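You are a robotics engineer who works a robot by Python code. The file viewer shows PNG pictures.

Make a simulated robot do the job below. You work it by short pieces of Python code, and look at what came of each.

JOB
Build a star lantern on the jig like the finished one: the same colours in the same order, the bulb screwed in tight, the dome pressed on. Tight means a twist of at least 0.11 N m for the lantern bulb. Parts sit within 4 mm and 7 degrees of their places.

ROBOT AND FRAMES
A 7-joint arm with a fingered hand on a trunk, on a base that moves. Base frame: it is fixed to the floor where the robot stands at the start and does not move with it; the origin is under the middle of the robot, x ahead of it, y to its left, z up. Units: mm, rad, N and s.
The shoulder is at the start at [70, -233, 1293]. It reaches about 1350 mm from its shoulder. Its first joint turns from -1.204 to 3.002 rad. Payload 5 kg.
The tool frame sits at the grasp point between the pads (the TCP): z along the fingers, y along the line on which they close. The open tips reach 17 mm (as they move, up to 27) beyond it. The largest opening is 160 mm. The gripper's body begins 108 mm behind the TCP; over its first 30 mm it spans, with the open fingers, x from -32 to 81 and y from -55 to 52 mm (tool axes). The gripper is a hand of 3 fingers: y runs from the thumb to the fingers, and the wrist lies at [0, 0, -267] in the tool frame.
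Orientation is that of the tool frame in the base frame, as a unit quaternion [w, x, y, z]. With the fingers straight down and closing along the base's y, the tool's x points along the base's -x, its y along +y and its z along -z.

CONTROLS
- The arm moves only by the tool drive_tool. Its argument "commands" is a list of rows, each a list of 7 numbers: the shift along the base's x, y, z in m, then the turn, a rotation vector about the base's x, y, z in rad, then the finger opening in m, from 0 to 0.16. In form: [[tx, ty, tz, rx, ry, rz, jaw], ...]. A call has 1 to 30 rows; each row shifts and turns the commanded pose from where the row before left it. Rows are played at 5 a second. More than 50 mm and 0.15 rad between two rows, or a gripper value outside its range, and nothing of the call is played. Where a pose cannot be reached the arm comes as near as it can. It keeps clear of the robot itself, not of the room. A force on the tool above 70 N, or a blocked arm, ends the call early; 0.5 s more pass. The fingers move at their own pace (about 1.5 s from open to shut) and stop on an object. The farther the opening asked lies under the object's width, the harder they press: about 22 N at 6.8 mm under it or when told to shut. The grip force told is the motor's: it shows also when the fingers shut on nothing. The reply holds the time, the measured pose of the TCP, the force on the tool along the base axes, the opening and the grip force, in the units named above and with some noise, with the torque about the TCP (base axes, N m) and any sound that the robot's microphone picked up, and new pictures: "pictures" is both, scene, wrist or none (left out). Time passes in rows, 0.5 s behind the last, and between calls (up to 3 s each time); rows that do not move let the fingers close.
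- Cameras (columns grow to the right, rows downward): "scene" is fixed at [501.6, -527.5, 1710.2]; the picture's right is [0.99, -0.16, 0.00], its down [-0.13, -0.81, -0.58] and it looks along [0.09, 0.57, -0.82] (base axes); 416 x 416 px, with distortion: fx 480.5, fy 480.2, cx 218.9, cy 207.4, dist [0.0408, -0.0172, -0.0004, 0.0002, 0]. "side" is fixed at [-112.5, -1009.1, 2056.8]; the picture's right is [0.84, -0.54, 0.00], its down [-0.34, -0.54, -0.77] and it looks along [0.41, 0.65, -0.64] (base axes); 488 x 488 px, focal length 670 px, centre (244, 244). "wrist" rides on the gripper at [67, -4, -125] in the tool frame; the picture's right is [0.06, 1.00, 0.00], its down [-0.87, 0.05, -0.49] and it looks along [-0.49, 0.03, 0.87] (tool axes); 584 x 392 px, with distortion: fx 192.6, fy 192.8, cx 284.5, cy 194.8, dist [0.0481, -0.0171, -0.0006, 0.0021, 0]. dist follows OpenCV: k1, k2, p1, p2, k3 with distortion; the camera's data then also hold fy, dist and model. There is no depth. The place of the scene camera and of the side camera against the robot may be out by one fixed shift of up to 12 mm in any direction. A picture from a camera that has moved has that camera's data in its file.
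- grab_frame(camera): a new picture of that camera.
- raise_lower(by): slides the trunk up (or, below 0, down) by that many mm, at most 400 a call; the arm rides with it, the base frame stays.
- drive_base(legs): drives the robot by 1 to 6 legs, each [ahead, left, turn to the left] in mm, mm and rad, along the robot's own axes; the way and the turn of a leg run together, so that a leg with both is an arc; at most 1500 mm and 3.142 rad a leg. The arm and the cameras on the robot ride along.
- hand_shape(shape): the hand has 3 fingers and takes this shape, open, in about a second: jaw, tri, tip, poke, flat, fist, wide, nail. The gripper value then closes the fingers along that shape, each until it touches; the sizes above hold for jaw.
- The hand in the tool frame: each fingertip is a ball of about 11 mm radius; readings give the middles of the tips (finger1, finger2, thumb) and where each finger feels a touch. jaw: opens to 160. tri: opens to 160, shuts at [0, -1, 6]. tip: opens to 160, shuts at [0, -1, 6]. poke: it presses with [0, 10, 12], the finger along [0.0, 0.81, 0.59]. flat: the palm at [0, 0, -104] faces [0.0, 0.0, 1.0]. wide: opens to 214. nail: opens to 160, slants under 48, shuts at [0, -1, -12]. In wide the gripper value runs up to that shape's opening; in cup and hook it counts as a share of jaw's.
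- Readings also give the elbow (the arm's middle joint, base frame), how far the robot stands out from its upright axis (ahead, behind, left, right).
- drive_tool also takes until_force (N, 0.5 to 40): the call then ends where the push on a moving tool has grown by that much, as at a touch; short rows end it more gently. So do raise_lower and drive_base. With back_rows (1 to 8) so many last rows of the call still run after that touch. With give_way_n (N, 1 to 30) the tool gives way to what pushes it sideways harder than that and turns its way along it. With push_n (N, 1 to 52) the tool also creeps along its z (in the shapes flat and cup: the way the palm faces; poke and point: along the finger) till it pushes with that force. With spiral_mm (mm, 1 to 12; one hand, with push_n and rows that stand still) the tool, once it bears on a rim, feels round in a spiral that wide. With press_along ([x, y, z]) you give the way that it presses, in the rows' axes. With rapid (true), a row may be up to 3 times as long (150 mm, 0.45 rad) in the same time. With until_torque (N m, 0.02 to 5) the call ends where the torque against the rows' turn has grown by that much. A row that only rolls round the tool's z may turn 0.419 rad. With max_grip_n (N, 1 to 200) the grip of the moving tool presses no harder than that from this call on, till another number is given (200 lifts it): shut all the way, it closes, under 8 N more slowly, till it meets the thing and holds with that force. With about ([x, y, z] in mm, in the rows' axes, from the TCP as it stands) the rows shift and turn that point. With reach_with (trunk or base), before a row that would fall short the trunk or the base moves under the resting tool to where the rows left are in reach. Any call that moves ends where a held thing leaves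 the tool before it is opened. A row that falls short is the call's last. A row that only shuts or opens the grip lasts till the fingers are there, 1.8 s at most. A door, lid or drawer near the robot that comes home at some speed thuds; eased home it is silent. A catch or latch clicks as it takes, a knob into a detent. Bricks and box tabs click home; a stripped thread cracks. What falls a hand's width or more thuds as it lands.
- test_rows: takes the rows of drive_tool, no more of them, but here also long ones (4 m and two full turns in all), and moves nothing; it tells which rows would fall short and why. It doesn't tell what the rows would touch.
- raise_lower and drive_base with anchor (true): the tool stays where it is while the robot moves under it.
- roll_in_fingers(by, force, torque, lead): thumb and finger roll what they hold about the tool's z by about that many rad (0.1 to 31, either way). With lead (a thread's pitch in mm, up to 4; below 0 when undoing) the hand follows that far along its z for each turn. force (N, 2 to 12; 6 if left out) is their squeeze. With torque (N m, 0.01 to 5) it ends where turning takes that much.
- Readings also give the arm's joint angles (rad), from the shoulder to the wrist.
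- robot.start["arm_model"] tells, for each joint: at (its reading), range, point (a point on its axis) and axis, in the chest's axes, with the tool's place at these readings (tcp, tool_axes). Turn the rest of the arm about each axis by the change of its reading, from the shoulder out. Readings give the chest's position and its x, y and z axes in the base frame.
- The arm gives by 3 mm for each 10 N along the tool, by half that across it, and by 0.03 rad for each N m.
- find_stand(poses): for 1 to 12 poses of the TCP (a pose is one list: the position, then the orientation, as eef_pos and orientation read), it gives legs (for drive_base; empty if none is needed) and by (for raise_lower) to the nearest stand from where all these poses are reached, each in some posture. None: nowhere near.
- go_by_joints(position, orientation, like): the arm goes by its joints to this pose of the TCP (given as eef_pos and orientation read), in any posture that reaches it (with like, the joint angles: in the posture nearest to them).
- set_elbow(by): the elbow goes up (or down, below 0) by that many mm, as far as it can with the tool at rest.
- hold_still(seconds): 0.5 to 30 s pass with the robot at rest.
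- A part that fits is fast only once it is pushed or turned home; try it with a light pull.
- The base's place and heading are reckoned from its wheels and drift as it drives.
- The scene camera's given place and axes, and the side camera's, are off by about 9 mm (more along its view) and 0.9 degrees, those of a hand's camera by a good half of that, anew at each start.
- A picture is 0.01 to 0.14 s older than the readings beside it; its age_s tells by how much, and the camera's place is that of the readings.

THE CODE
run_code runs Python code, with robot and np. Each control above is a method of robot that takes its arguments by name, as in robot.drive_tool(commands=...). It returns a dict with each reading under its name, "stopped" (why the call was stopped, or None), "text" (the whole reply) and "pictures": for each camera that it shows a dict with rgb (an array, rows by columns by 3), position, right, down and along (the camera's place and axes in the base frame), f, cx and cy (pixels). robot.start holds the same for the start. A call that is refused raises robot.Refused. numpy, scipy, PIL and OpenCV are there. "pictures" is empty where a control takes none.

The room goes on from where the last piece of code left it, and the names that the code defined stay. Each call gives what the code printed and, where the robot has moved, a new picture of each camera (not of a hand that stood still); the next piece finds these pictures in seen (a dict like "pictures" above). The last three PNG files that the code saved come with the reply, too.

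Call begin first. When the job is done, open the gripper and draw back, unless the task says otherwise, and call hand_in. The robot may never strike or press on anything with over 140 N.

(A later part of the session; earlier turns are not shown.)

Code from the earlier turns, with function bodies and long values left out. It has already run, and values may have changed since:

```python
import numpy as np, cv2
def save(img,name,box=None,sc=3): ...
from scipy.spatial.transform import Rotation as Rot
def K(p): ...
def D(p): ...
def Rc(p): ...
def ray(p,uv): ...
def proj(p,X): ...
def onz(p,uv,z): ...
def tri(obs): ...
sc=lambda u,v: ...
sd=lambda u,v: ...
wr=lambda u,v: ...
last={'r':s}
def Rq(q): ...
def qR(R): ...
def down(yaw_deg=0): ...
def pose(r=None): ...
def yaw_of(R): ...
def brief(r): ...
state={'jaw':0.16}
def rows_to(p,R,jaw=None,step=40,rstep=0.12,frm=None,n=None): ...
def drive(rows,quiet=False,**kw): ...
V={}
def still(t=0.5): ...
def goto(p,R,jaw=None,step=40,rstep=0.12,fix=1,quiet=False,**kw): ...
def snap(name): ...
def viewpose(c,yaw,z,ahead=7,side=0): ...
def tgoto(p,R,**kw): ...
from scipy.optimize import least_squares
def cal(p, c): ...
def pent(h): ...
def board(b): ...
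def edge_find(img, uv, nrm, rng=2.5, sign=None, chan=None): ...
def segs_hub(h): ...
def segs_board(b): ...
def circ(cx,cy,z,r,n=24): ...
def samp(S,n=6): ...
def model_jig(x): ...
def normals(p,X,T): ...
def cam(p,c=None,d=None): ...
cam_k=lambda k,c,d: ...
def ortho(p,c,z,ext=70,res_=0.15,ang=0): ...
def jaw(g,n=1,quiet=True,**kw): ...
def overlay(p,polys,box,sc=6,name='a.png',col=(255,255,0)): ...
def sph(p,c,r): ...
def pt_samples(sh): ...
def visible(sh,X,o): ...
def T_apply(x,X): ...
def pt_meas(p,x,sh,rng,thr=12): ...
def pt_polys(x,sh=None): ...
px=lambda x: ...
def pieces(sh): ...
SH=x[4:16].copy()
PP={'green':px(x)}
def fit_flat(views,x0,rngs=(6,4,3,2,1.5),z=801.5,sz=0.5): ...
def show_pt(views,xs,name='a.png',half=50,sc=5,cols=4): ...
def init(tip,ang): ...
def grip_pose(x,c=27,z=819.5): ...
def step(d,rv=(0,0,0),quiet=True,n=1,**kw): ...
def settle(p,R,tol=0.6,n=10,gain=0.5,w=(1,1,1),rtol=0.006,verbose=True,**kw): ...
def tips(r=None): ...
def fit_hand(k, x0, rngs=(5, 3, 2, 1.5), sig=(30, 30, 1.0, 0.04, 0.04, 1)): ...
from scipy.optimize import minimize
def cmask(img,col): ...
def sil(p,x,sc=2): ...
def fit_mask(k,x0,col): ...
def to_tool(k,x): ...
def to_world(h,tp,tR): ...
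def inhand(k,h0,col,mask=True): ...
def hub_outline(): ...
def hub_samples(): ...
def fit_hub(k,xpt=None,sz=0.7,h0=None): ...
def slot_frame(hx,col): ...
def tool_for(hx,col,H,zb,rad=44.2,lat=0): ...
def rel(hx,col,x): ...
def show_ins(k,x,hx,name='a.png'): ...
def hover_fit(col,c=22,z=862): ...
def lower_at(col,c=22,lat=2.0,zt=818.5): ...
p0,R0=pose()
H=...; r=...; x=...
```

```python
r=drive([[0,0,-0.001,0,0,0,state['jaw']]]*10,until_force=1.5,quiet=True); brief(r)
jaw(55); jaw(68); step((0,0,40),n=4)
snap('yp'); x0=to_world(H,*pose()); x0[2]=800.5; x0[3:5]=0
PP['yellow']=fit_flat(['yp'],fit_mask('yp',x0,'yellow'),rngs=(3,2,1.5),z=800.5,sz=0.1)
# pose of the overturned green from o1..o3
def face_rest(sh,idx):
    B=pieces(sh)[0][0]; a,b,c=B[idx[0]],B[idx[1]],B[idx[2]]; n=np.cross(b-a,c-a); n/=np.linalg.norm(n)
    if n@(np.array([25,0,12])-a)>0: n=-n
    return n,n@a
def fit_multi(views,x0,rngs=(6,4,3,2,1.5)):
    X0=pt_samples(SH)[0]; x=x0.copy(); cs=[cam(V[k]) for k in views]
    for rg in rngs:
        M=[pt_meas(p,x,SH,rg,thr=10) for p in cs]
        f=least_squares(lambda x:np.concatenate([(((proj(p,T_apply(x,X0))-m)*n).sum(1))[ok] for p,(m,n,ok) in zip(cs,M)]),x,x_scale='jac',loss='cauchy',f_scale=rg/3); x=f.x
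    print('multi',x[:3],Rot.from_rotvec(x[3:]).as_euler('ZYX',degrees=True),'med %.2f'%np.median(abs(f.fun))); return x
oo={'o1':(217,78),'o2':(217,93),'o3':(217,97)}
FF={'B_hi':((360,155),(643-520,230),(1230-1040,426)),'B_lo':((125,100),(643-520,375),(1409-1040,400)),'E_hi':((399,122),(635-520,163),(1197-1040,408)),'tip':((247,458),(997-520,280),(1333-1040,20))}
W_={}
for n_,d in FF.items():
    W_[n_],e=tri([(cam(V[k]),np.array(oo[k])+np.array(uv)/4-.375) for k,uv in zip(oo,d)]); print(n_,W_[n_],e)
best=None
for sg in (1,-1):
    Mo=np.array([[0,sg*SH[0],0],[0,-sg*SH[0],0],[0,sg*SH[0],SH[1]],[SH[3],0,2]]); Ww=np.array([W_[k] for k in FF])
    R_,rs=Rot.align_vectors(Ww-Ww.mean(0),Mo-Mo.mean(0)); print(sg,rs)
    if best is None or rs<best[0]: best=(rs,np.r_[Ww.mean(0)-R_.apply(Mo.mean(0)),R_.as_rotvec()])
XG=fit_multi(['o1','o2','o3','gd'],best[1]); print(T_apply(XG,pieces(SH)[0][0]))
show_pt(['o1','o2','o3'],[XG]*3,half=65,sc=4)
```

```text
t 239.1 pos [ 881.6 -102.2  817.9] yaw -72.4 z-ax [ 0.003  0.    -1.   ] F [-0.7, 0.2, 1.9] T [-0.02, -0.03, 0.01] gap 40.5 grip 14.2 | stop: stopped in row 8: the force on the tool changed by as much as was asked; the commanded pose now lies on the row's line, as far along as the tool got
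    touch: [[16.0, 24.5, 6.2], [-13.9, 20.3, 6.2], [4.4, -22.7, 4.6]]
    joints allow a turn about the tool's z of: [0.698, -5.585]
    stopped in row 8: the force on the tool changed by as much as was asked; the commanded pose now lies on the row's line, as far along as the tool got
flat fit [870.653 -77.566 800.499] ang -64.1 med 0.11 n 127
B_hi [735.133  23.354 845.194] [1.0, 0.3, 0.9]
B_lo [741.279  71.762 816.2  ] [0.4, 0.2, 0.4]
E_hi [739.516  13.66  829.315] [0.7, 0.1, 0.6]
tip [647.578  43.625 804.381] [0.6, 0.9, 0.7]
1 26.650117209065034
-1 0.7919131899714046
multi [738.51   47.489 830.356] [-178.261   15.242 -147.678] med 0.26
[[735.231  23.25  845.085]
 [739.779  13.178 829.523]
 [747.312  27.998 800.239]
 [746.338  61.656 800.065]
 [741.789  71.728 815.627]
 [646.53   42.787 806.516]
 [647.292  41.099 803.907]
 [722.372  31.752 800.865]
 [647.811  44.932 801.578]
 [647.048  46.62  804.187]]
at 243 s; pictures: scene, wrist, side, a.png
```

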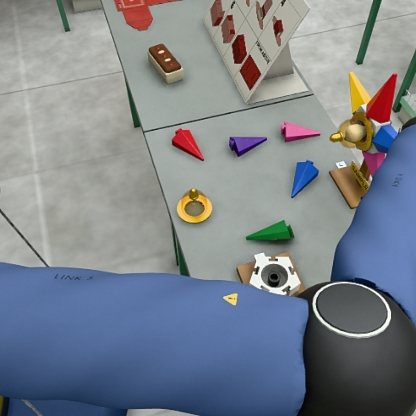

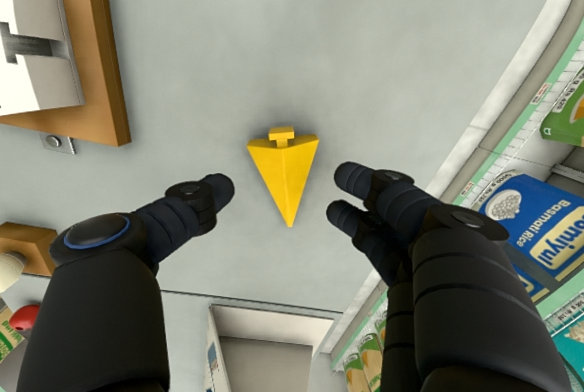

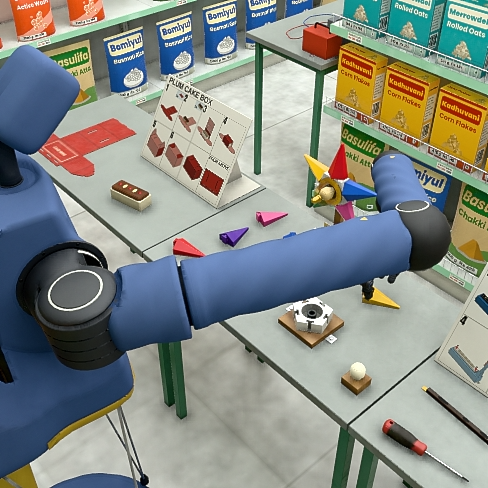

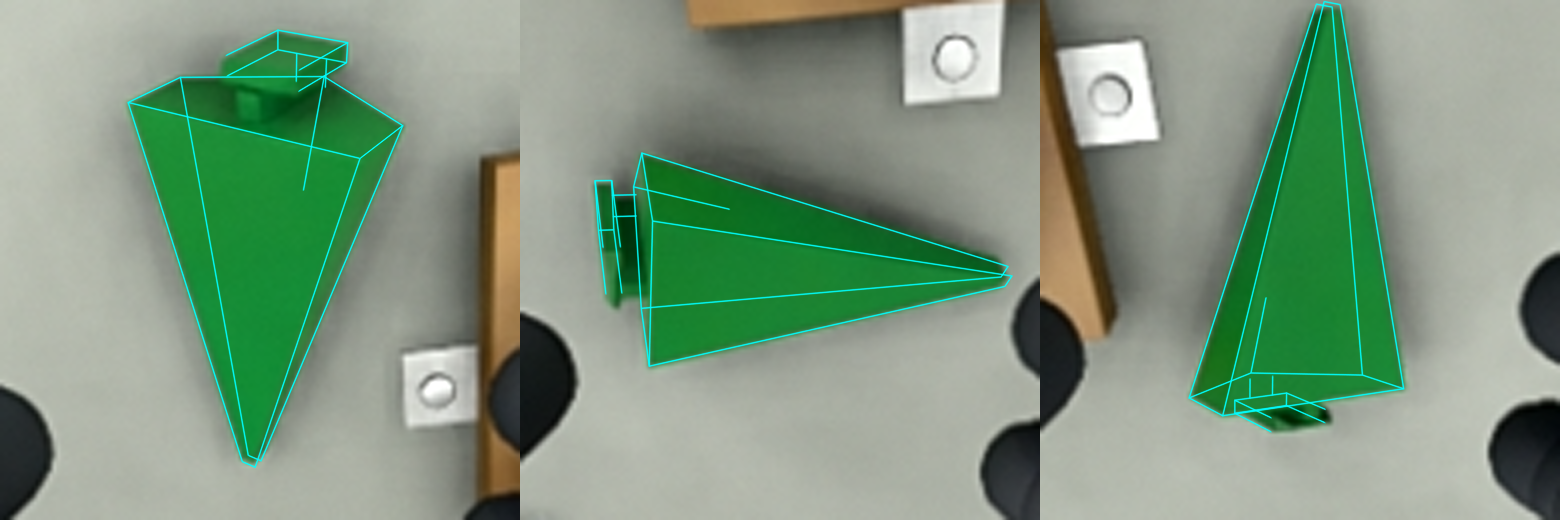

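```python
B=T_apply(XG,pieces(SH)[0][0]); com=T_apply(XG,np.array([22,0,11.5])); print('com',com)
n_face=np.cross(B[1]-B[2],B[6]-B[2]); n_face/=np.linalg.norm(n_face); n_face*=-np.sign(n_face@(com-B[2])); print(n_face)
# ball centre at height 814.8, contact at x=725
RB=12
def ball_on_face(xc,zc):
    xb=xc+RB*n_face[0]; y=B[2][1]+(RB-n_face[0]*(xb-B[2][0])-n_face[2]*(zc-B[2][2]))/n_face[1]; return np.array([xb,y,zc])
b0=ball_on_face(727,814.8); print(b0,b0-RB*n_face)
TH=np.array([0,-61.7,4.8])
R=down(0); tcp=lambda b: b-R.apply(TH)
tgoto([830,-60,900],down(-40),fix=0,quiet=True)
jaw(100,max_grip_n=14)
tgoto(tcp(b0+[0,-8,75]),R,fix=0); tips()
goto(tcp(b0+[0,-8,35]),R,fix=0,step=10,until_force=3,quiet=True); settle(tcp(b0+[0,-8,35]),R,tol=1)
goto(tcp(b0+[0,-8,2]),R,fix=0,step=5,until_force=3); settle(tcp(b0+[0,-7,0.5]),R,tol=1)
p=snap('r0'); p=cam(p); overlay(p,pt_polys(XG)+[sph(p,p['tp']+p['tR'].apply(TH),12)],(100,60,400,300),4);
```

```text
com [720.034  40.777 815.196]
[-0.131 -0.87  -0.474]
[725.423   9.582 814.8  ] [727.     20.028 820.492]
t 247.1 pos [725.6  64.8 892.8] yaw -0.3 z-ax [ 0.002 -0.    -1.   ] F [0.2, -1.1, 0.0] T [-0.01, 0.02, 0.0] gap 99.9 grip 0.1 | stop: None
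    joints allow a turn about the tool's z of: [1.571, -4.712]
gap 99.9 grip 0.1 tips [[15.1, 60.3, 7.8], [-15.3, 59.7, 6.4], [0.2, -61.1, 4.9]] touch None
settled 6 err [-0.023 -0.282  0.2  ] rot [ 0.     0.    -0.229] F [0.2, 0.4, 0.4]
t 253.4 pos [725.4  63.5 822.4] yaw 0.2 z-ax [ 0.    -0.002 -1.   ] F [0.6, 0.0, 0.3] T [0.0, 0.02, -0.02] gap 99.9 grip 0.1 | stop: None
    joints allow a turn about the tool's z of: [1.571, -4.712]
settled 2 err [ 0.477 -0.482  0.7  ] rot [ 0.115  0.115 -0.115] F [-0.5, 0.4, 0.0]
at 255 s; pictures: scene, wrist, side, a.png
```

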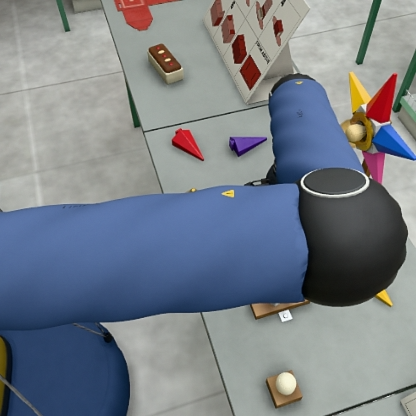

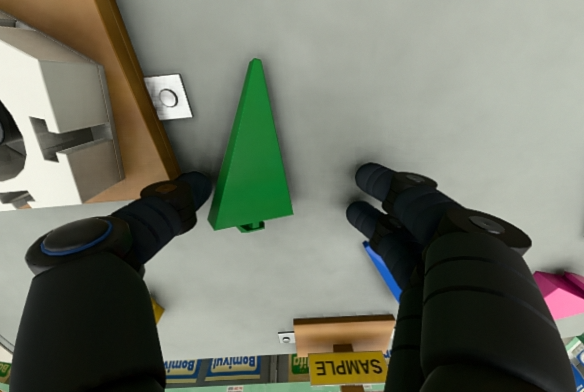

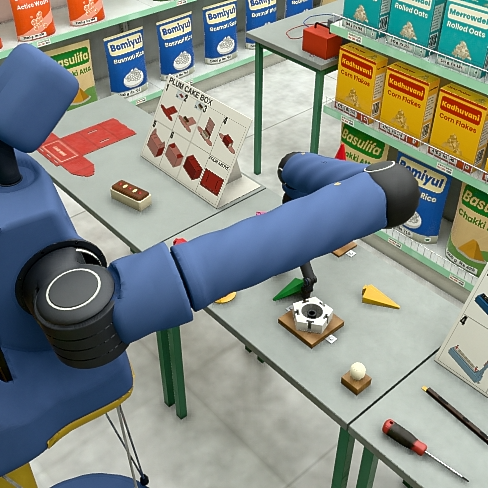

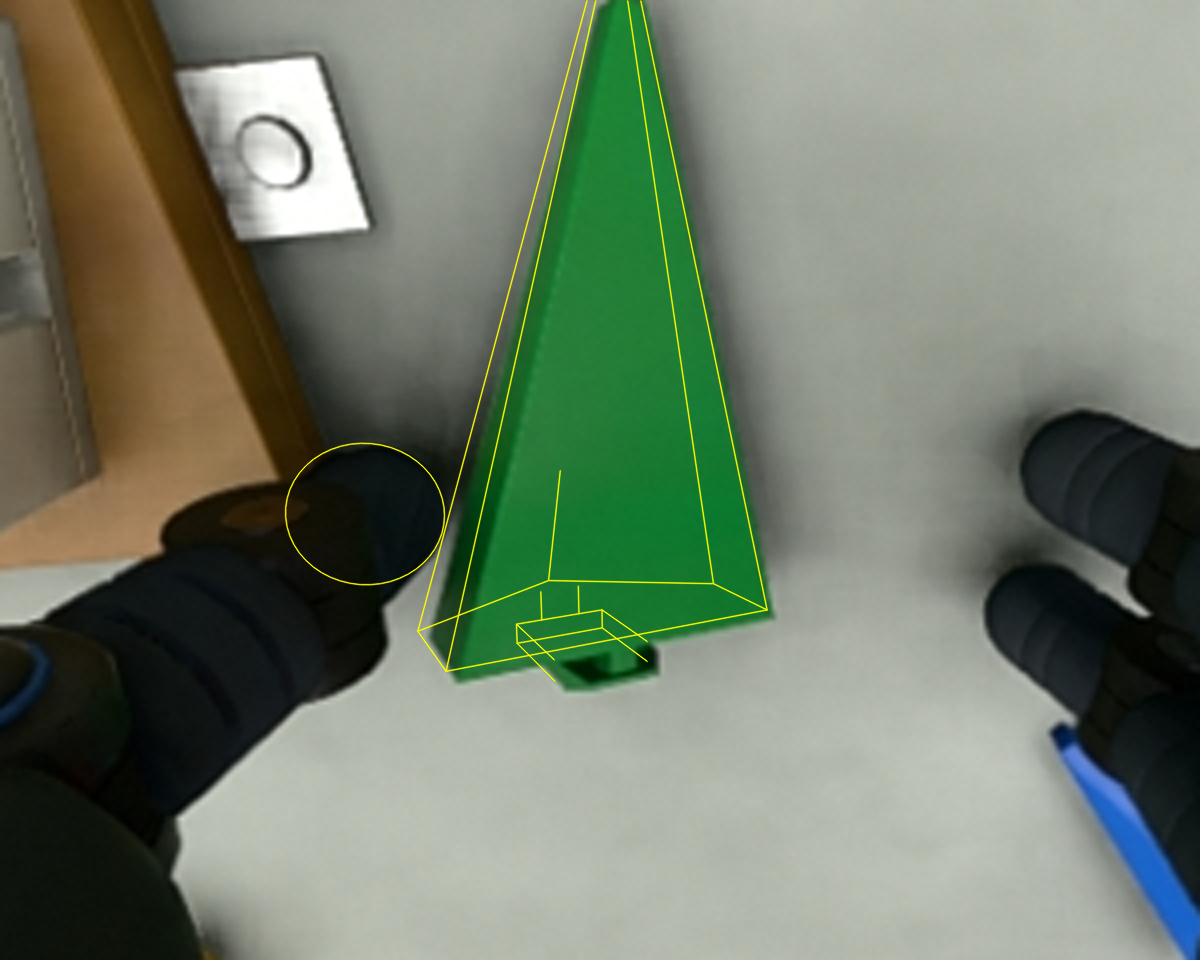

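```python
def fit_any(k,x0,col,sig=(30,30,3,0.5,0.5,1)):
    p=cam(V[k]); m=cmask(p['rgb'],col).astype(float); dark=(p['rgb'].max(2)<75)&(m==0)
    w=np.where(dark,0.05,1.); R0=Rot.from_rotvec(x0[3:6]); c=np.array([25.,0,12]); c0=T_apply(x0,c); Bv=pieces(SH)[0][0]
    def mk(d):
        R=Rot.from_euler('z',d[2],degrees=True)*R0*Rot.from_euler('x',d[3],degrees=True)
        # keep the tip on the table by pitching
        ax=np.cross([0,0,1],R.apply([1,0,0])); ax/=np.linalg.norm(ax)
        for _ in range(3):
            W=R.apply(Bv); dz=W[[5,6,8,9],2].min()-W[:5,2].min(); R=Rot.from_rotvec(ax*dz/95)*R
        t=c0+[d[0],d[1],0]-R.apply(c); t[2]=800.5-R.apply(Bv)[:,2].min(); return np.r_[t,R.as_rotvec()]
    f=minimize(lambda d:(w*(sil(p,mk(d))-m)**2).sum(),np.zeros(4),method='Nelder-Mead',options=dict(initial_simplex=np.vstack([np.zeros(4),np.diag([3,4,4,8])]),xatol=0.05,fatol=1))
    x=mk(f.x); print('mask',x[:3],Rot.from_rotvec(x[3:]).as_euler('ZYX',degrees=True),f.fun); return x
r=step((0,15,-0.5),n=8,until_force=4); brief(r)
snap('r1'); x0=XG.copy(); x0[1]+=7; X1=fit_any('r1',x0,'green')
B=T_apply(X1,pieces(SH)[0][0]); print(B[:5],B[8])
b=pose()[0]+R.apply(TH); piv=B[3]; ax=B[3]-B[8]; ax[2]=0; ax/=np.linalg.norm(ax); print(b,ax)
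arc=lambda th: piv+Rot.from_rotvec(-ax*np.radians(th)).apply(b-piv)
print([arc(t) for t in (10,25,50,60)])
pts_=[arc(t) for t in np.arange(0,25.1,2.5)]
r=drive([list((q1-q0)/1000)+[0,0,0,0.1] for q0,q1 in zip(pts_[:-1],pts_[1:])],until_force=4)
snap('r2'); Rr=Rot.from_rotvec(-ax*np.radians(20)); x0=np.r_[piv+Rr.apply(X1[:3]-piv),(Rr*Rot.from_rotvec(X1[3:])).as_rotvec()]; X2=fit_any('r2',x0,'green')
show_pt(['r1','r2'],[X1,X2],half=100,sc=4)
```

```text
t 256.7 pos [724.8  79.7 819.6] yaw -0.2 z-ax [-0.004  0.002 -1.   ] F [1.4, -0.5, 0.5] T [0.0, 0.06, 0.04] gap 99.9 grip 0.0 | stop: None
    joints allow a turn about the tool's z of: [1.571, -4.712]
mask [740.206  60.14  830.599] [-174.12    16.079 -147.996] 281.34656362937335
[[738.517  35.625 845.139]
 [744.013  26.022 829.586]
 [750.841  41.556 800.5  ]
 [747.39   75.051 800.506]
 [741.894  84.655 816.059]] [650.353  51.106 800.5  ]
[724.6  18.  814.7] [0.971 0.24  0.   ]
[array([723.828,  21.129, 823.155]), array([722.042,  28.366, 834.471]), array([717.722,  45.873, 847.878]), array([715.674,  54.173, 850.843])]
t 259.6 pos [722.9  88.8 839.4] yaw -0.2 z-ax [-0.002  0.002 -1.   ] F [0.1, 0.3, -0.5] T [0.04, 0.02, 0.05] gap 99.9 grip 0.1 | stop: None
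    joints allow a turn about the tool's z of: [1.571, -4.712]
mask [738.926  70.793 833.012] [-169.256   17.691 -130.228] 606.2649842368319
at 260 s; pictures: scene, wrist, side, a.png
```

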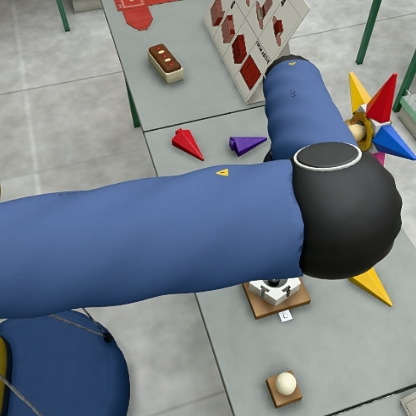

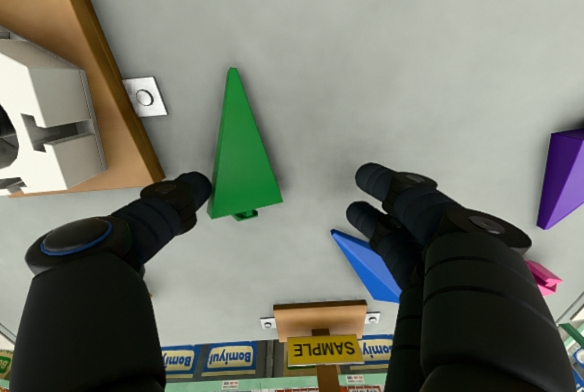

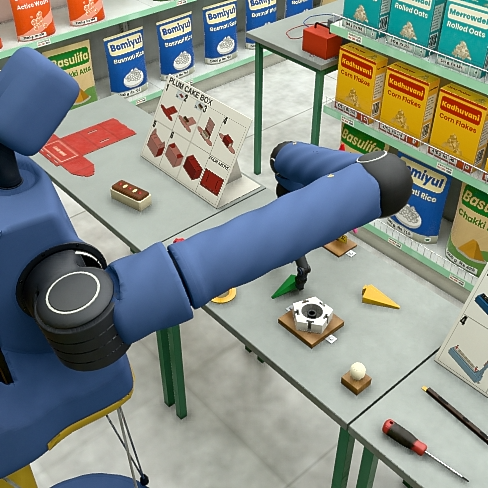

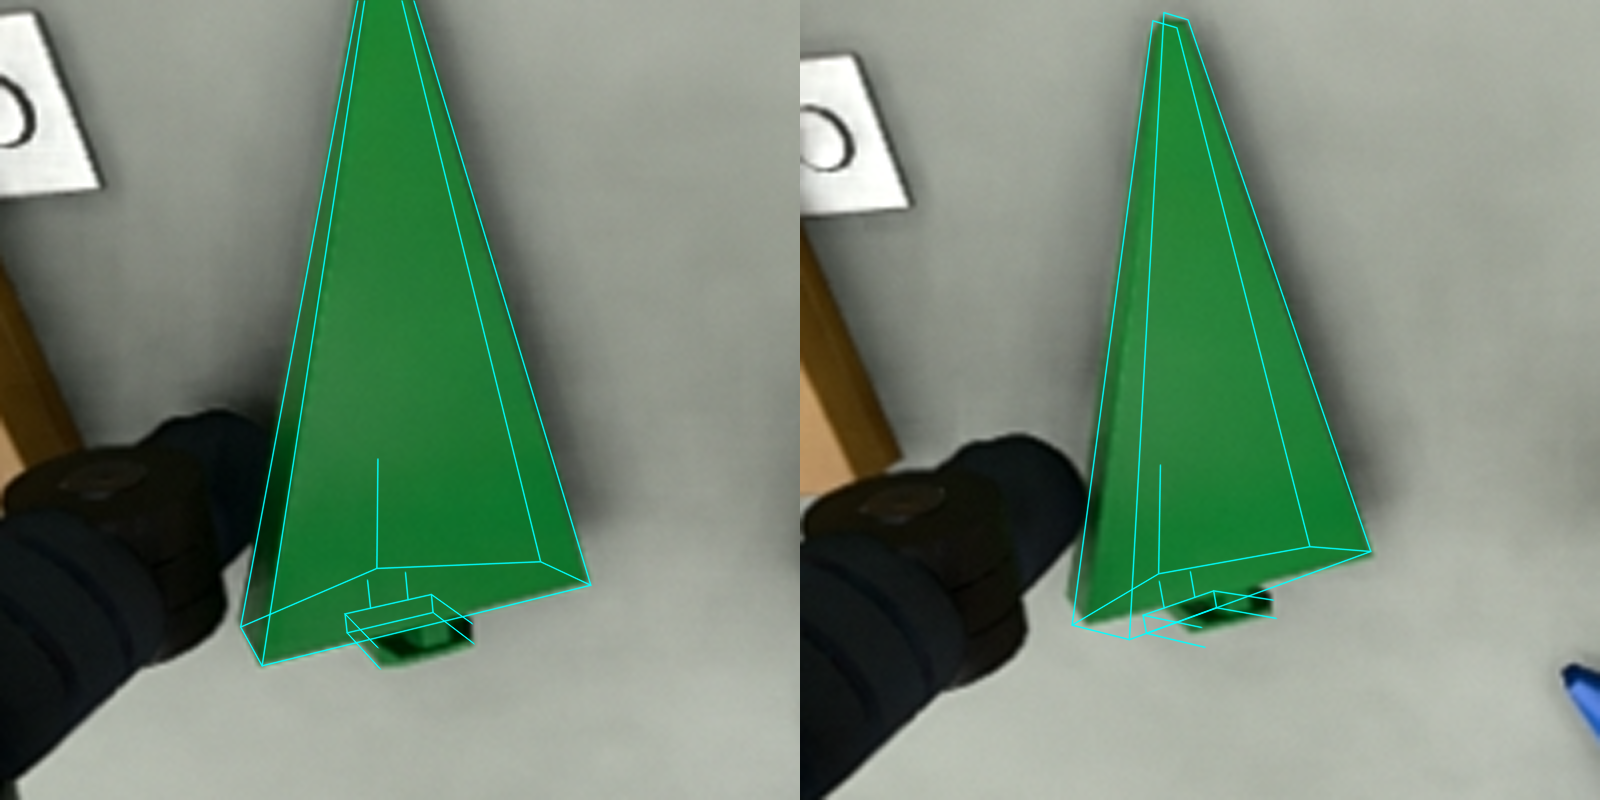

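```python
r=step((0,-12,0),n=2); r=step((0,0,40),n=3); snap('r3')
x0=X1.copy(); x0[1]+=5; X3=fit_any('r3',x0,'green'); X3=fit_multi(['r3'],X3,rngs=(3,2,1.5)); show_pt(['r3'],[X3],half=80,sc=5)
def on_tool_x(k,uv,xx):
    p=cam(V[k]); o,d=ray(p,uv); o=p['tR'].inv().apply(o-p['tp']); d=p['tR'].inv().apply(d); return o+d*(xx-o[0])/d[0]
print('gap45 thumb joints',on_tool_x('sh_jaw',(204,188),13),on_tool_x('sh_jaw',(115,231),15))
print('gap15 thumb joints',on_tool_x('sh_tip',(227,188),13),on_tool_x('sh_tip',(147,222),15))
print('gap45 finger joints',on_tool_x('sh_jaw',(374,174),26),on_tool_x('sh_jaw',(448,213),28))
```

```text
mask [740.356  65.503 830.598] [-171.797   16.078 -147.976] 864.1970011534025
multi [739.814  65.832 831.776] [-171.908   14.543 -146.945] med 0.13
gap45 thumb joints [ 13.    -43.614 -18.3  ] [ 15.    -60.35  -58.072]
gap15 thumb joints [ 13.    -31.515 -16.811] [ 15.    -52.885 -52.274]
gap45 finger joints [ 26.     48.808 -15.95 ] [ 28.     58.324 -55.265]
at 262 s; pictures: scene, wrist, side, a.png
```

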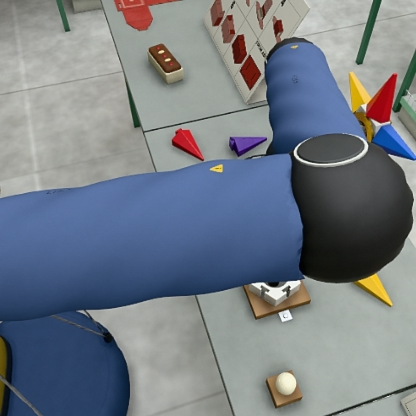

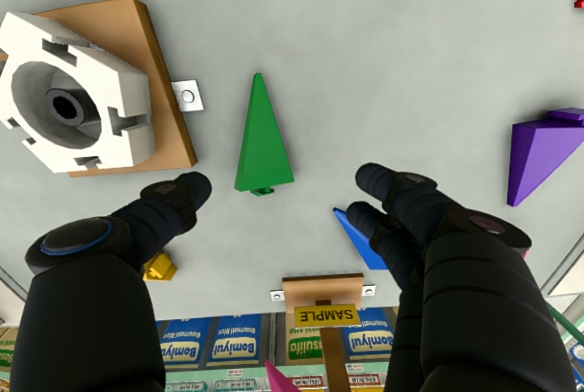

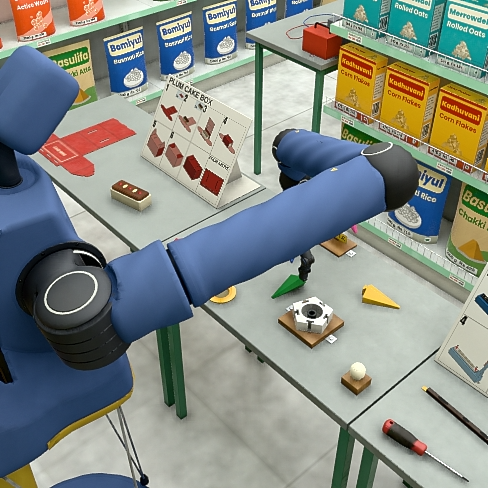

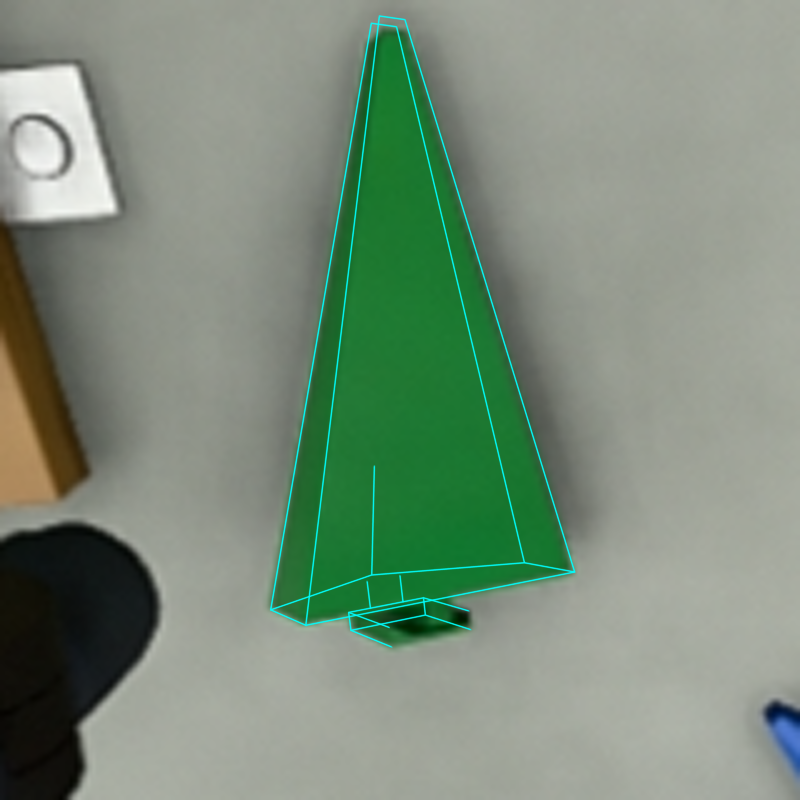

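```python
B=T_apply(X3,pieces(SH)[0][0]); com=T_apply(X3,np.array([22,0,11.5]))
n_face=np.cross(B[1]-B[2],B[6]-B[2]); n_face/=np.linalg.norm(n_face); n_face*=-np.sign(n_face@(com-B[2]))
b0=ball_on_face(713,815); print(com,b0)
R=down(0)
goto(tcp(b0+[0,-9,35]),R,fix=0,step=10,until_force=3,quiet=True); settle(tcp(b0+[0,-9,35]),R,tol=1.2)
goto(tcp(b0+[0,-9,3]),R,fix=0,step=5,until_force=3,quiet=True); settle(tcp(b0+[0,-8,1]),R,tol=1)
r=step((-6,52,0),n=16,until_force=4); brief(r)
r=step((0,-12,0),n=2); r=step((0,0,50),n=3); snap('r4')
x0=X3.copy(); x0[:2]+=[-5,45]; X4=fit_any('r4',x0,'green'); 
tgoto([X4[0]-25,X4[1],890],down(100),fix=0,quiet=True); snap('r5')
X4=fit_multi(['r4','r5'],X4,rngs=(4,3,2,1.5)); show_pt(['r4','r5'],[X4]*2,half=80,sc=4); print(T_apply(X4,pieces(SH)[0][0]))
```

```text
[722.01   56.965 816.922] [712.496  28.36  815.   ]
settled 5 err [ 0.204  0.14  -0.1  ] rot [ 0.115  0.115 -0.115] F [0.2, 0.1, 0.3]
settled 10 err [0.004 0.34  0.5  ] rot [-0.229  0.344 -0.115] F [-0.5, 0.0, -0.6]
t 276.5 pos [703.9 134.1 819.7] yaw -0.1 z-ax [-0.006 -0.004 -1.   ] F [-0.4, 0.7, 0.3] T [0.0, 0.01, 0.0] gap 99.9 grip 0.0 | stop: None
    joints allow a turn about the tool's z of: [1.571, -4.887]
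mask [737.485 111.691 832.372] [-175.034   17.224 -137.461] 850.2555555555556
multi [739.572 109.406 829.239] [-176.413   14.863 -147.517] med 0.27
[[737.153  85.121 844.06 ]
 [741.917  75.149 828.498]
 [748.79   90.107 799.123]
 [746.754 123.718 798.856]
 [741.991 133.69  814.419]
 [647.634 101.734 806.015]
 [648.433 100.063 803.406]
 [723.749  93.076 799.901]
 [648.815 103.903 801.062]
 [648.017 105.575 803.671]]
at 283 s; pictures: scene, wrist, side, a.png
```

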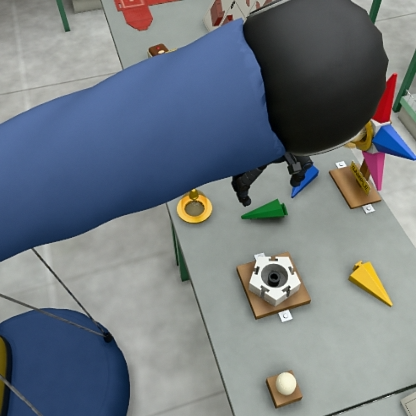

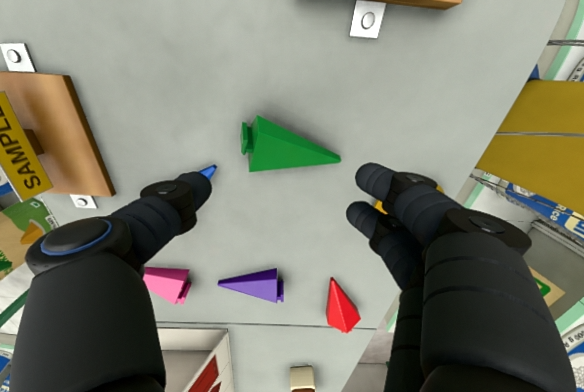

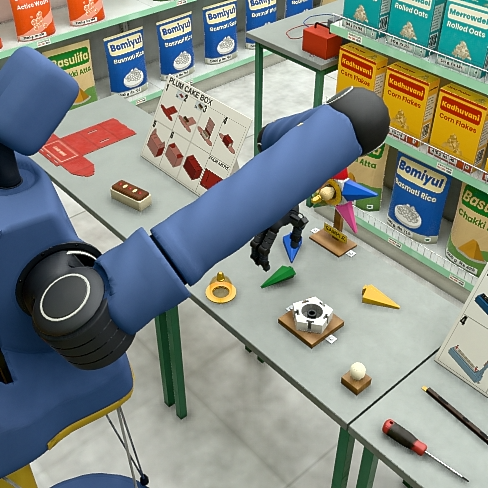

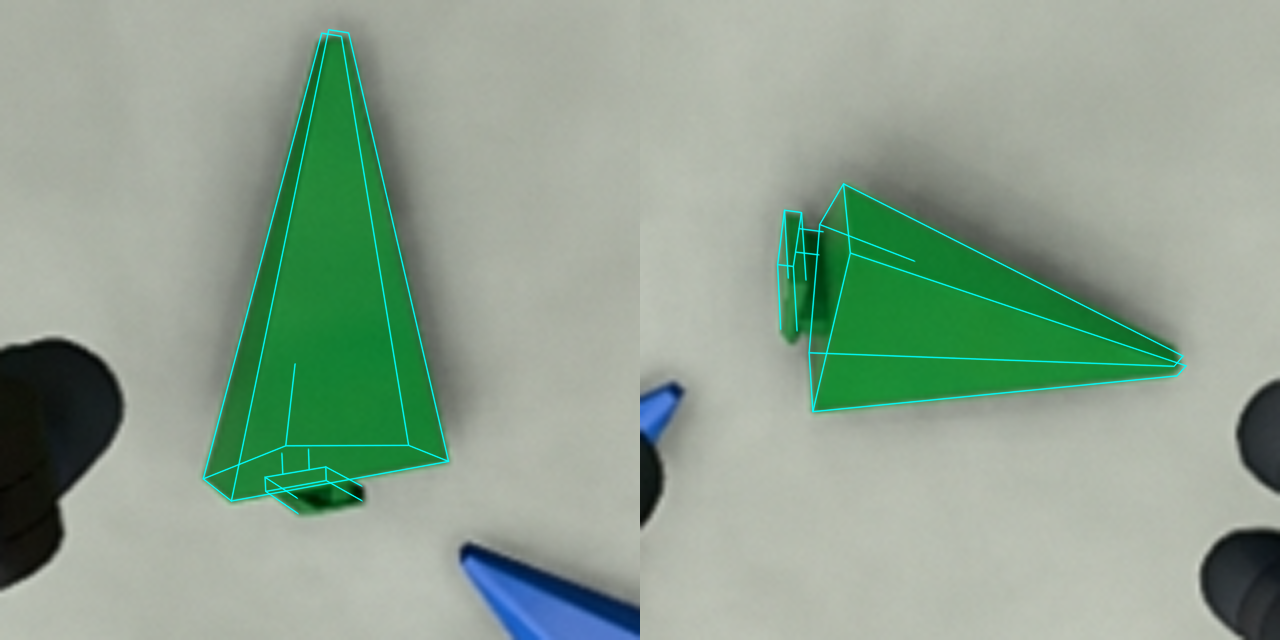

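```python
def rest_on(x,idx,z=800.5):
    # turn x minimally so that the face through vertices idx lies on the table
    Bv=pieces(SH)[0][0]; n,_=face_rest(SH,idx); R=Rot.from_rotvec(x[3:]); nw=R.apply(n)
    dR=Rot.align_vectors([[0,0,-1]],[nw])[0]; c=T_apply(x,Bv[idx].mean(0)); R2=dR*R
    t=c-R2.apply(Bv[idx].mean(0)); t[2]+=z-c[2]; return np.r_[t,R2.as_rotvec()]
X4=rest_on(X4,[2,3,8]); RG=Rot.from_rotvec(X4[3:]); B=T_apply(X4,pieces(SH)[0][0]); print(B[:5])
nr,dr=face_rest(SH,[1,2,6]); nb=np.array([0,0,-1.]); print(nr,dr)
ty=nb-nr; ty[0]=0; ty/=np.linalg.norm(ty); tx=np.array([1.,0,0]); tz=np.cross(tx,ty)
RT=RG*Rot.from_matrix(np.c_[tx,ty,tz]); print(RT.as_matrix())
for hc in (17,18,19,20,21):
    sc_=21; l=(dr+12-nr[0]*sc_-nr[2]*(hc+12*nr[2]))/nr[1]; th=np.array([sc_,l,hc+12*nr[2]]); con=th-12*nr
    t=(-10.5-th[2])/ty[2]; fc=th+t*ty
    edge_l=-(SH[0]-(SH[0]-SH[4])*con[0]/95)
    print(hc,'contact',con,'edge l',round(edge_l,1),'thumb world',T_apply(X4,th),'finger ctr',fc,'gap',t-22.5)
```

```text
[[736.234  84.713 845.14 ]
 [741.318  74.884 829.588]
 [748.796  90.11  800.5  ]
 [746.763 123.722 800.5  ]
 [741.678 133.551 816.052]]
[ 0.277 -0.509  0.815] 30.09561444241482
[[-0.959 -0.231  0.164]
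 [-0.058  0.727  0.684]
 [-0.277  0.647 -0.711]]
17 contact [ 17.677 -22.281  17.   ] edge l -23.7 thumb world [723.24   69.841 817.426] finger ctr [ 21.   -17.93 -10.5 ] gap 16.21778006580304
18 contact [ 17.677 -20.681  18.   ] edge l -23.7 thumb world [723.659  70.694 815.797] finger ctr [ 21.   -16.05 -10.5 ] gap 17.256426492645545
19 contact [ 17.677 -19.082  19.   ] edge l -23.7 thumb world [724.078  71.547 814.167] finger ctr [ 21.   -14.17 -10.5 ] gap 18.295072919488057
20 contact [ 17.677 -17.482  20.   ] edge l -23.7 thumb world [724.497  72.4   812.538] finger ctr [ 21.    -12.289 -10.5  ] gap 19.33371934633056
21 contact [ 17.677 -15.883  21.   ] edge l -23.7 thumb world [724.916  73.253 810.908] finger ctr [ 21.    -10.409 -10.5  ] gap 20.372365773173065
at 283 s; pictures: none, as the robot has not moved
```

```python
def face_grip(X,sc_=20,hc=19):
    l=(dr+12-nr[0]*sc_-nr[2]*(hc+12*nr[2]))/nr[1]; th=np.array([sc_,l,hc+12*nr[2]]); t=(-10.5-th[2])/ty[2]; gap=t-22.5
    RT=Rot.from_rotvec(X[3:])*Rot.from_matrix(np.c_[tx,ty,tz])
    return T_apply(X,th)-RT.apply([0,-(gap/2+11.7),4.8]),RT,gap
gp,RT,gap=face_grip(X4); print(gp,gap)
tgoto([700,90,910],down(0),fix=0,quiet=True,jaw=0.03)
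pre=gp+RT.apply([0,2,-70])
rows=rows_to(pre,RT)+rows_to(gp,RT,frm=(pre,RT))
print(robot.test_rows(commands=[[float(v) for v in w] for w in rows])['text'])
tgoto(pre,RT,fix=0,step=20,rstep=0.08); print(last['r']['joint angles'],last['r']['elbow'])
snap('f0'); goto(gp+RT.apply([0,2,-40]),RT,fix=0,step=8,until_force=3); snap('f1')
X5=fit_multi(['f0','f1'],X4,rngs=(4,3,2,1.5)); show_pt(['f0','f1'],[X5]*2,half=90,sc=4)
```

```text
[719.389  83.01  831.616] 18.295072919488057
every row is in reach
fingertips at the last pose, as now bent (base frame): [[700.0, 106.0, 840.0], [729.0, 107.0, 849.0], [727.0, 66.0, 812.0]]
t 288.6 pos [707.   37.6 884.2] yaw 3.2 z-ax [ 0.167  0.681 -0.713] F [-0.4, 0.5, 0.3] T [-0.02, -0.02, 0.0] gap 29.9 grip 0.1 | stop: None
    joints allow a turn about the tool's z of: [2.094, -4.189]
[1.574, 0.737, -1.927, 2.025, -0.475, -0.065, 1.009] [506.1, -584.5, 1283.7]
t 290.7 pos [711.9  56.1 860.9] yaw 3.6 z-ax [ 0.159  0.684 -0.712] F [-0.4, 0.3, 0.6] T [-0.01, -0.02, 0.01] gap 29.9 grip 0.1 | stop: None
    joints allow a turn about the tool's z of: [2.094, -4.189]
multi [744.34  114.257 827.235] [-176.843   14.312 -148.927] med 0.31
at 291 s; pictures: scene, wrist, side, a.png
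```

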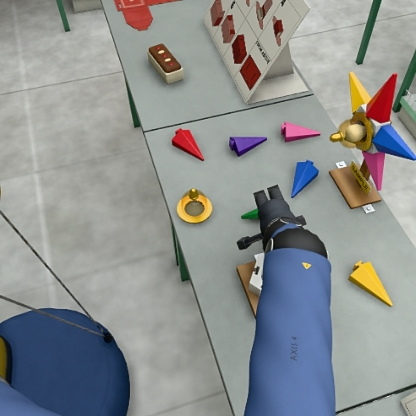

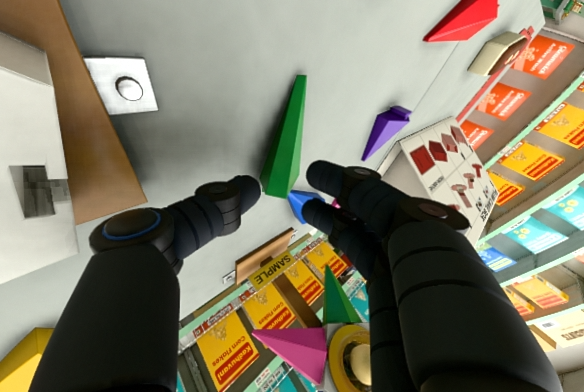

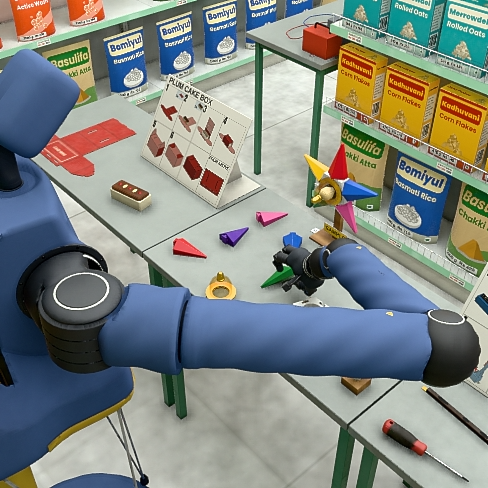

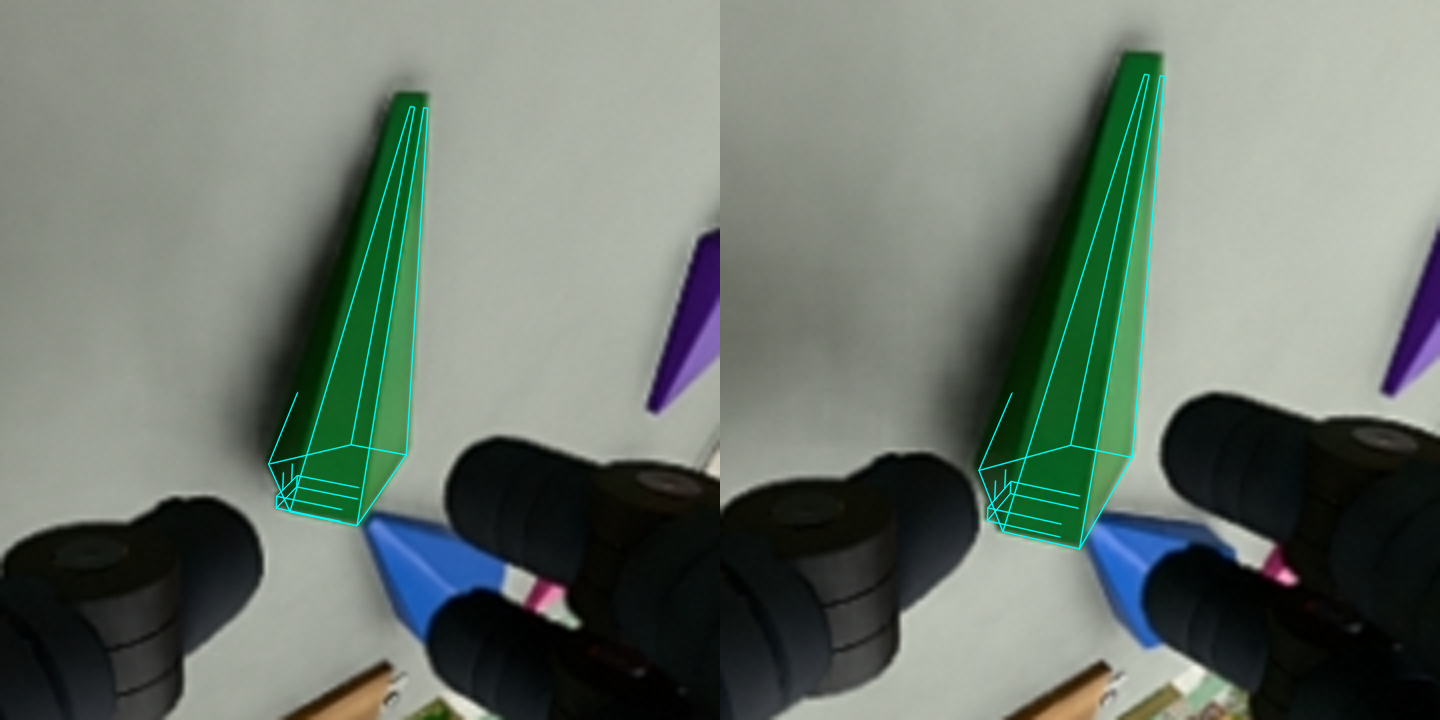

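```python
groups=[(['g0','g1','g2','g3','g4'],np.r_[664.2,118.7,801.4,0,0,np.radians(98.9)]),(['o1','o2','o3','gd'],XG),(['r4','r5','f0','f1'],X4)]
allk=[k for g_,_ in groups for k in g_]
SH1=SH.copy(); SH1[5]=7.5; SH1[1]=19; SH1[3]=94
x=np.r_[SH1,np.concatenate([g_[1] for g_ in groups]),np.zeros(6*len(allk))]
gi={k:i for i,(g_,_) in enumerate(groups) for k in g_}
for it,rg in enumerate((4,3,2,1.5,1.5)):
    M=[pt_meas(cam(V[k],None,x[30+6*j:36+6*j]),x[12+6*gi[k]:18+6*gi[k]],x[:12],rg,thr=8) for j,k in enumerate(allk)]
    def res(x):
        X0=pt_samples(x[:12])[0]; d=x[30:].reshape(-1,6)
        out=[(((proj(cam(V[k],None,d[j]),T_apply(x[12+6*gi[k]:18+6*gi[k]],X0))-m)*n).sum(1))[ok]/0.8 for j,(k,(m,n,ok)) in enumerate(zip(allk,M))]
        return np.concatenate(out+[(x[:12]-SH1)/2,(d[:,:3]/0.5).ravel(),(d[:,3:]/0.002).ravel()])
    f=least_squares(res,x,x_scale='jac',loss='cauchy',f_scale=rg/2.2,max_nfev=12); x=f.x
print(x[:12],np.median(abs(f.fun))*.8)
for i in range(3): print(x[12+6*i:15+6*i],Rot.from_rotvec(x[15+6*i:18+6*i]).as_euler('ZYX',degrees=True))
print(x[30:].reshape(-1,6)*[1,1,1,57.3,57.3,57.3])
SH=x[:12].copy(); X5=x[24:30].copy(); print(T_apply(X5,pieces(SH)[0][0]))
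show_pt(['r4','r5','f0','f1'],[X5]*4,half=90,sc=4,cols=2)
```

```text
[28.702 19.188 37.361 94.303  2.003  6.655  6.     9.734  5.679  8.89  30.611  3.958] 0.10188533890196079
[664.894 118.918 800.855] [98.944  0.557 -0.655]
[738.714  47.307 829.957] [-178.448   15.084 -148.381]
[739.675 109.644 830.113] [-176.482   14.409 -148.28 ]
[[ 0.061  0.023  0.029  0.001 -0.237 -0.019]
 [ 0.858  0.048  1.054  0.014 -0.013  0.007]
 [-0.365 -0.291 -0.272 -0.032  0.043 -0.081]
 [-0.024 -0.011  0.085  0.019  0.008  0.05 ]
 [ 0.017  0.934 -0.044  0.014 -0.01   0.008]
 [ 0.279  0.058  0.03  -0.016 -0.014  0.078]
 [-0.193 -0.652  0.147  0.015  0.024 -0.043]
 [ 0.013 -0.091 -0.099 -0.184  0.     0.014]
 [-0.034  0.294 -0.064  0.041  0.    -0.012]
 [ 0.113 -0.057  0.134 -0.01  -0.024 -0.002]
 [-0.049 -0.041  2.179 -0.002  0.027 -0.002]
 [-0.149 -0.026 -0.984 -0.022  0.021  0.013]
 [ 0.075  0.143 -0.065  0.004 -0.015  0.007]]
[[737.425  85.045 844.729]
 [742.098  75.224 828.92 ]
 [748.774  90.523 799.332]
 [746.598 124.423 799.689]
 [741.925 134.243 815.497]
 [648.354 102.323 807.666]
 [649.975  98.917 802.183]
 [724.113  93.051 799.79 ]
 [650.289 102.35  800.143]
 [648.668 105.756 805.626]]
at 291 s; pictures: a.png
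```

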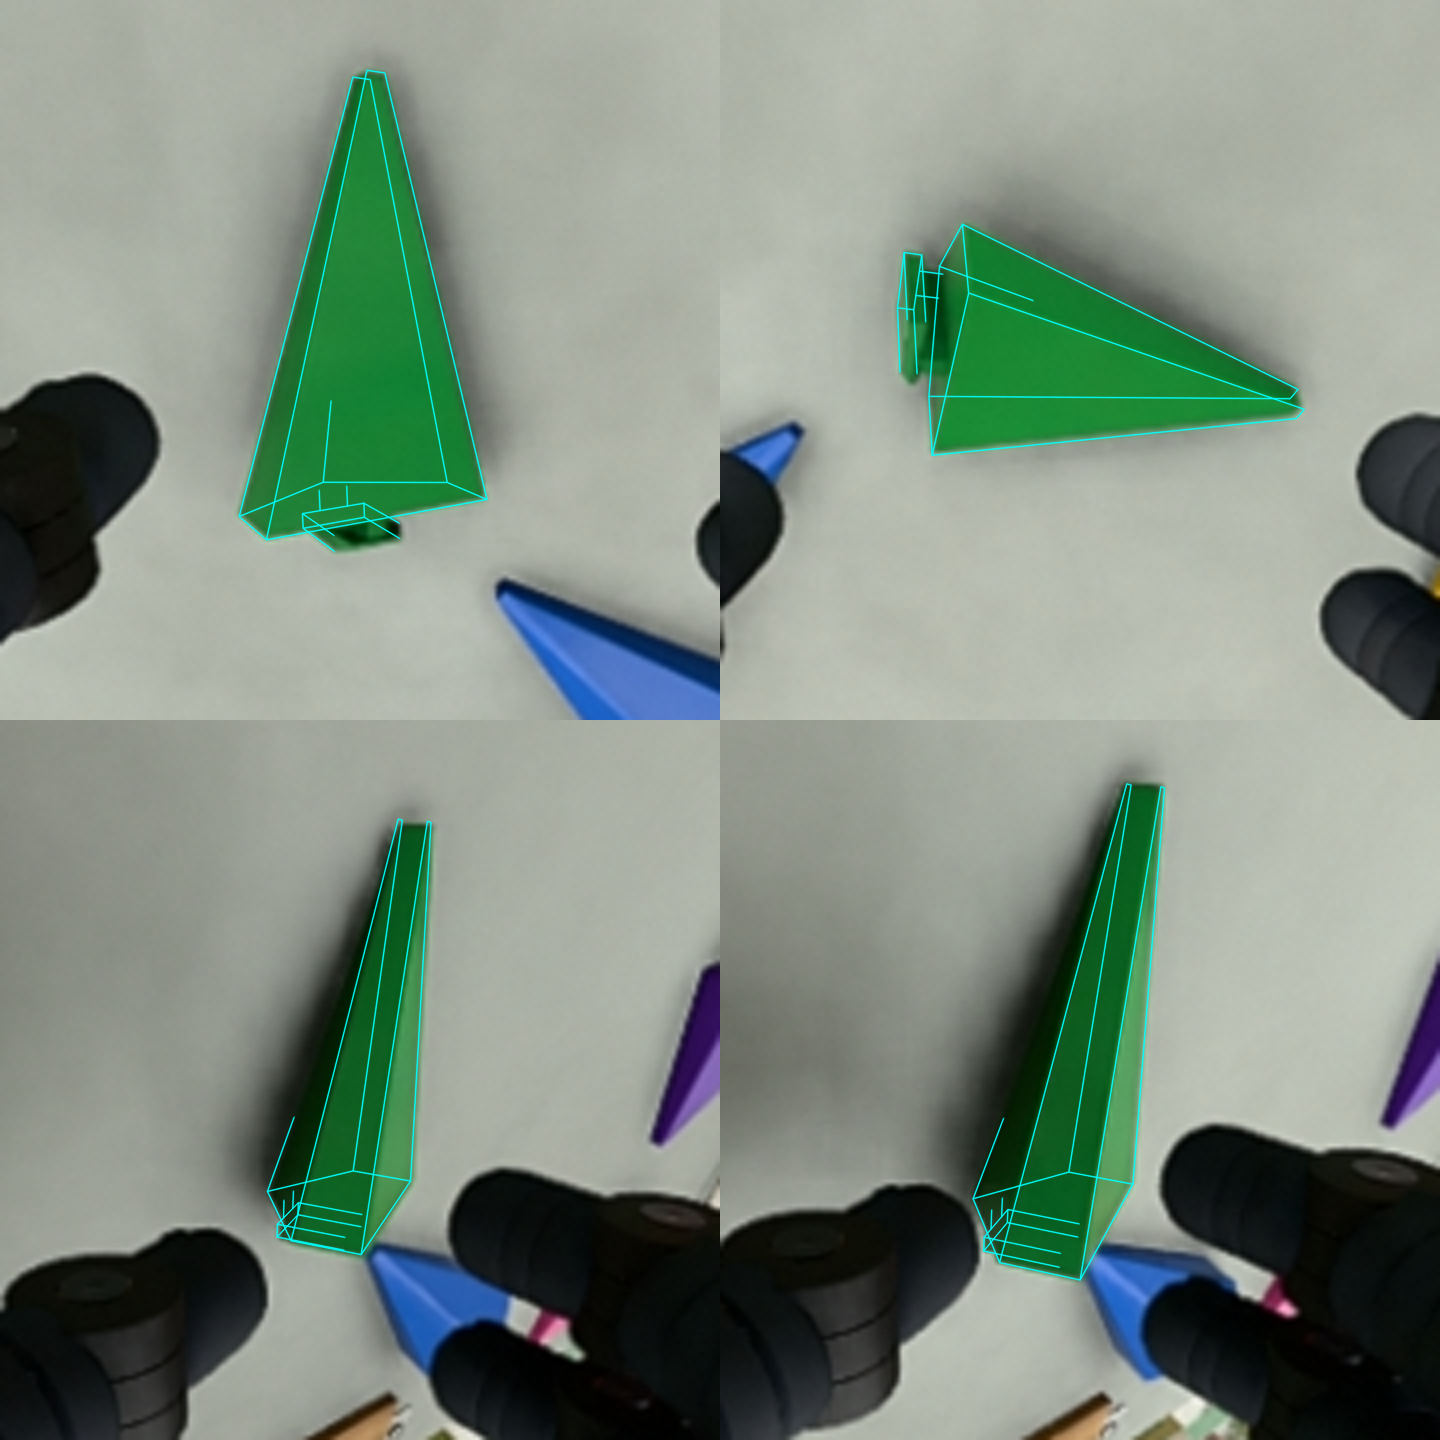

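```python
X5=rest_on(X5,[2,3,8],800.2)
nr,dr=face_rest(SH,[1,2,6]); ty=nb-nr; ty[0]=0; ty/=np.linalg.norm(ty); tz=np.cross(tx,ty)
gp,RT,gap=face_grip(X5,20,19.6); print(gp,gap,gp+RT.apply([0,-(gap/2+11.7),4.8]))
jaw(27)
goto(gp+RT.apply([0,1.5,-20]),RT,fix=0,step=5,until_force=3,quiet=True); settle(gp+RT.apply([0,1.5,-15]),RT,tol=0.8)
goto(gp+RT.apply([0,1.5,-3]),RT,fix=0,step=3,until_force=3,quiet=True); settle(gp+RT.apply([0,1.5,0]),RT,tol=0.8); tips()
snap('f2'); X6=fit_hand('f2',X5,rngs=(3,2,1.5),sig=(3,3,1,.04,.04,.1)); print(to_tool('f2',X6)[:3], RT.inv().apply(X5[:3]-gp))
show_pt(['f2'],[X6],half=110,sc=4)
```

```text
[720.056  83.645 832.114] 18.98890035876746 [725.368  71.35  815.001]
settled 1 err [-0.023  0.609 -0.098] rot [ 0.094 -0.089  0.162] F [0.0, -0.2, -0.7]
settled 8 err [-0.23   0.155  0.72 ] rot [-0.15  -0.2    0.087] F [-0.3, 1.3, 3.8]
gap 26.9 grip 0.0 tips [[15.1, 23.7, 6.0], [-15.0, 24.8, 5.4], [0.1, -25.1, 5.3]] touch [None, None, [7.1, -27.6, 18.7]]
fit [739.963 109.265 831.173] yaw/pitch/roll [-177.609   15.402 -148.223] med 0.10 n 78
[-20.634  11.766  21.32 ] [-20.     14.179  21.666]
at 300 s; pictures: scene, wrist, side, a.png
```

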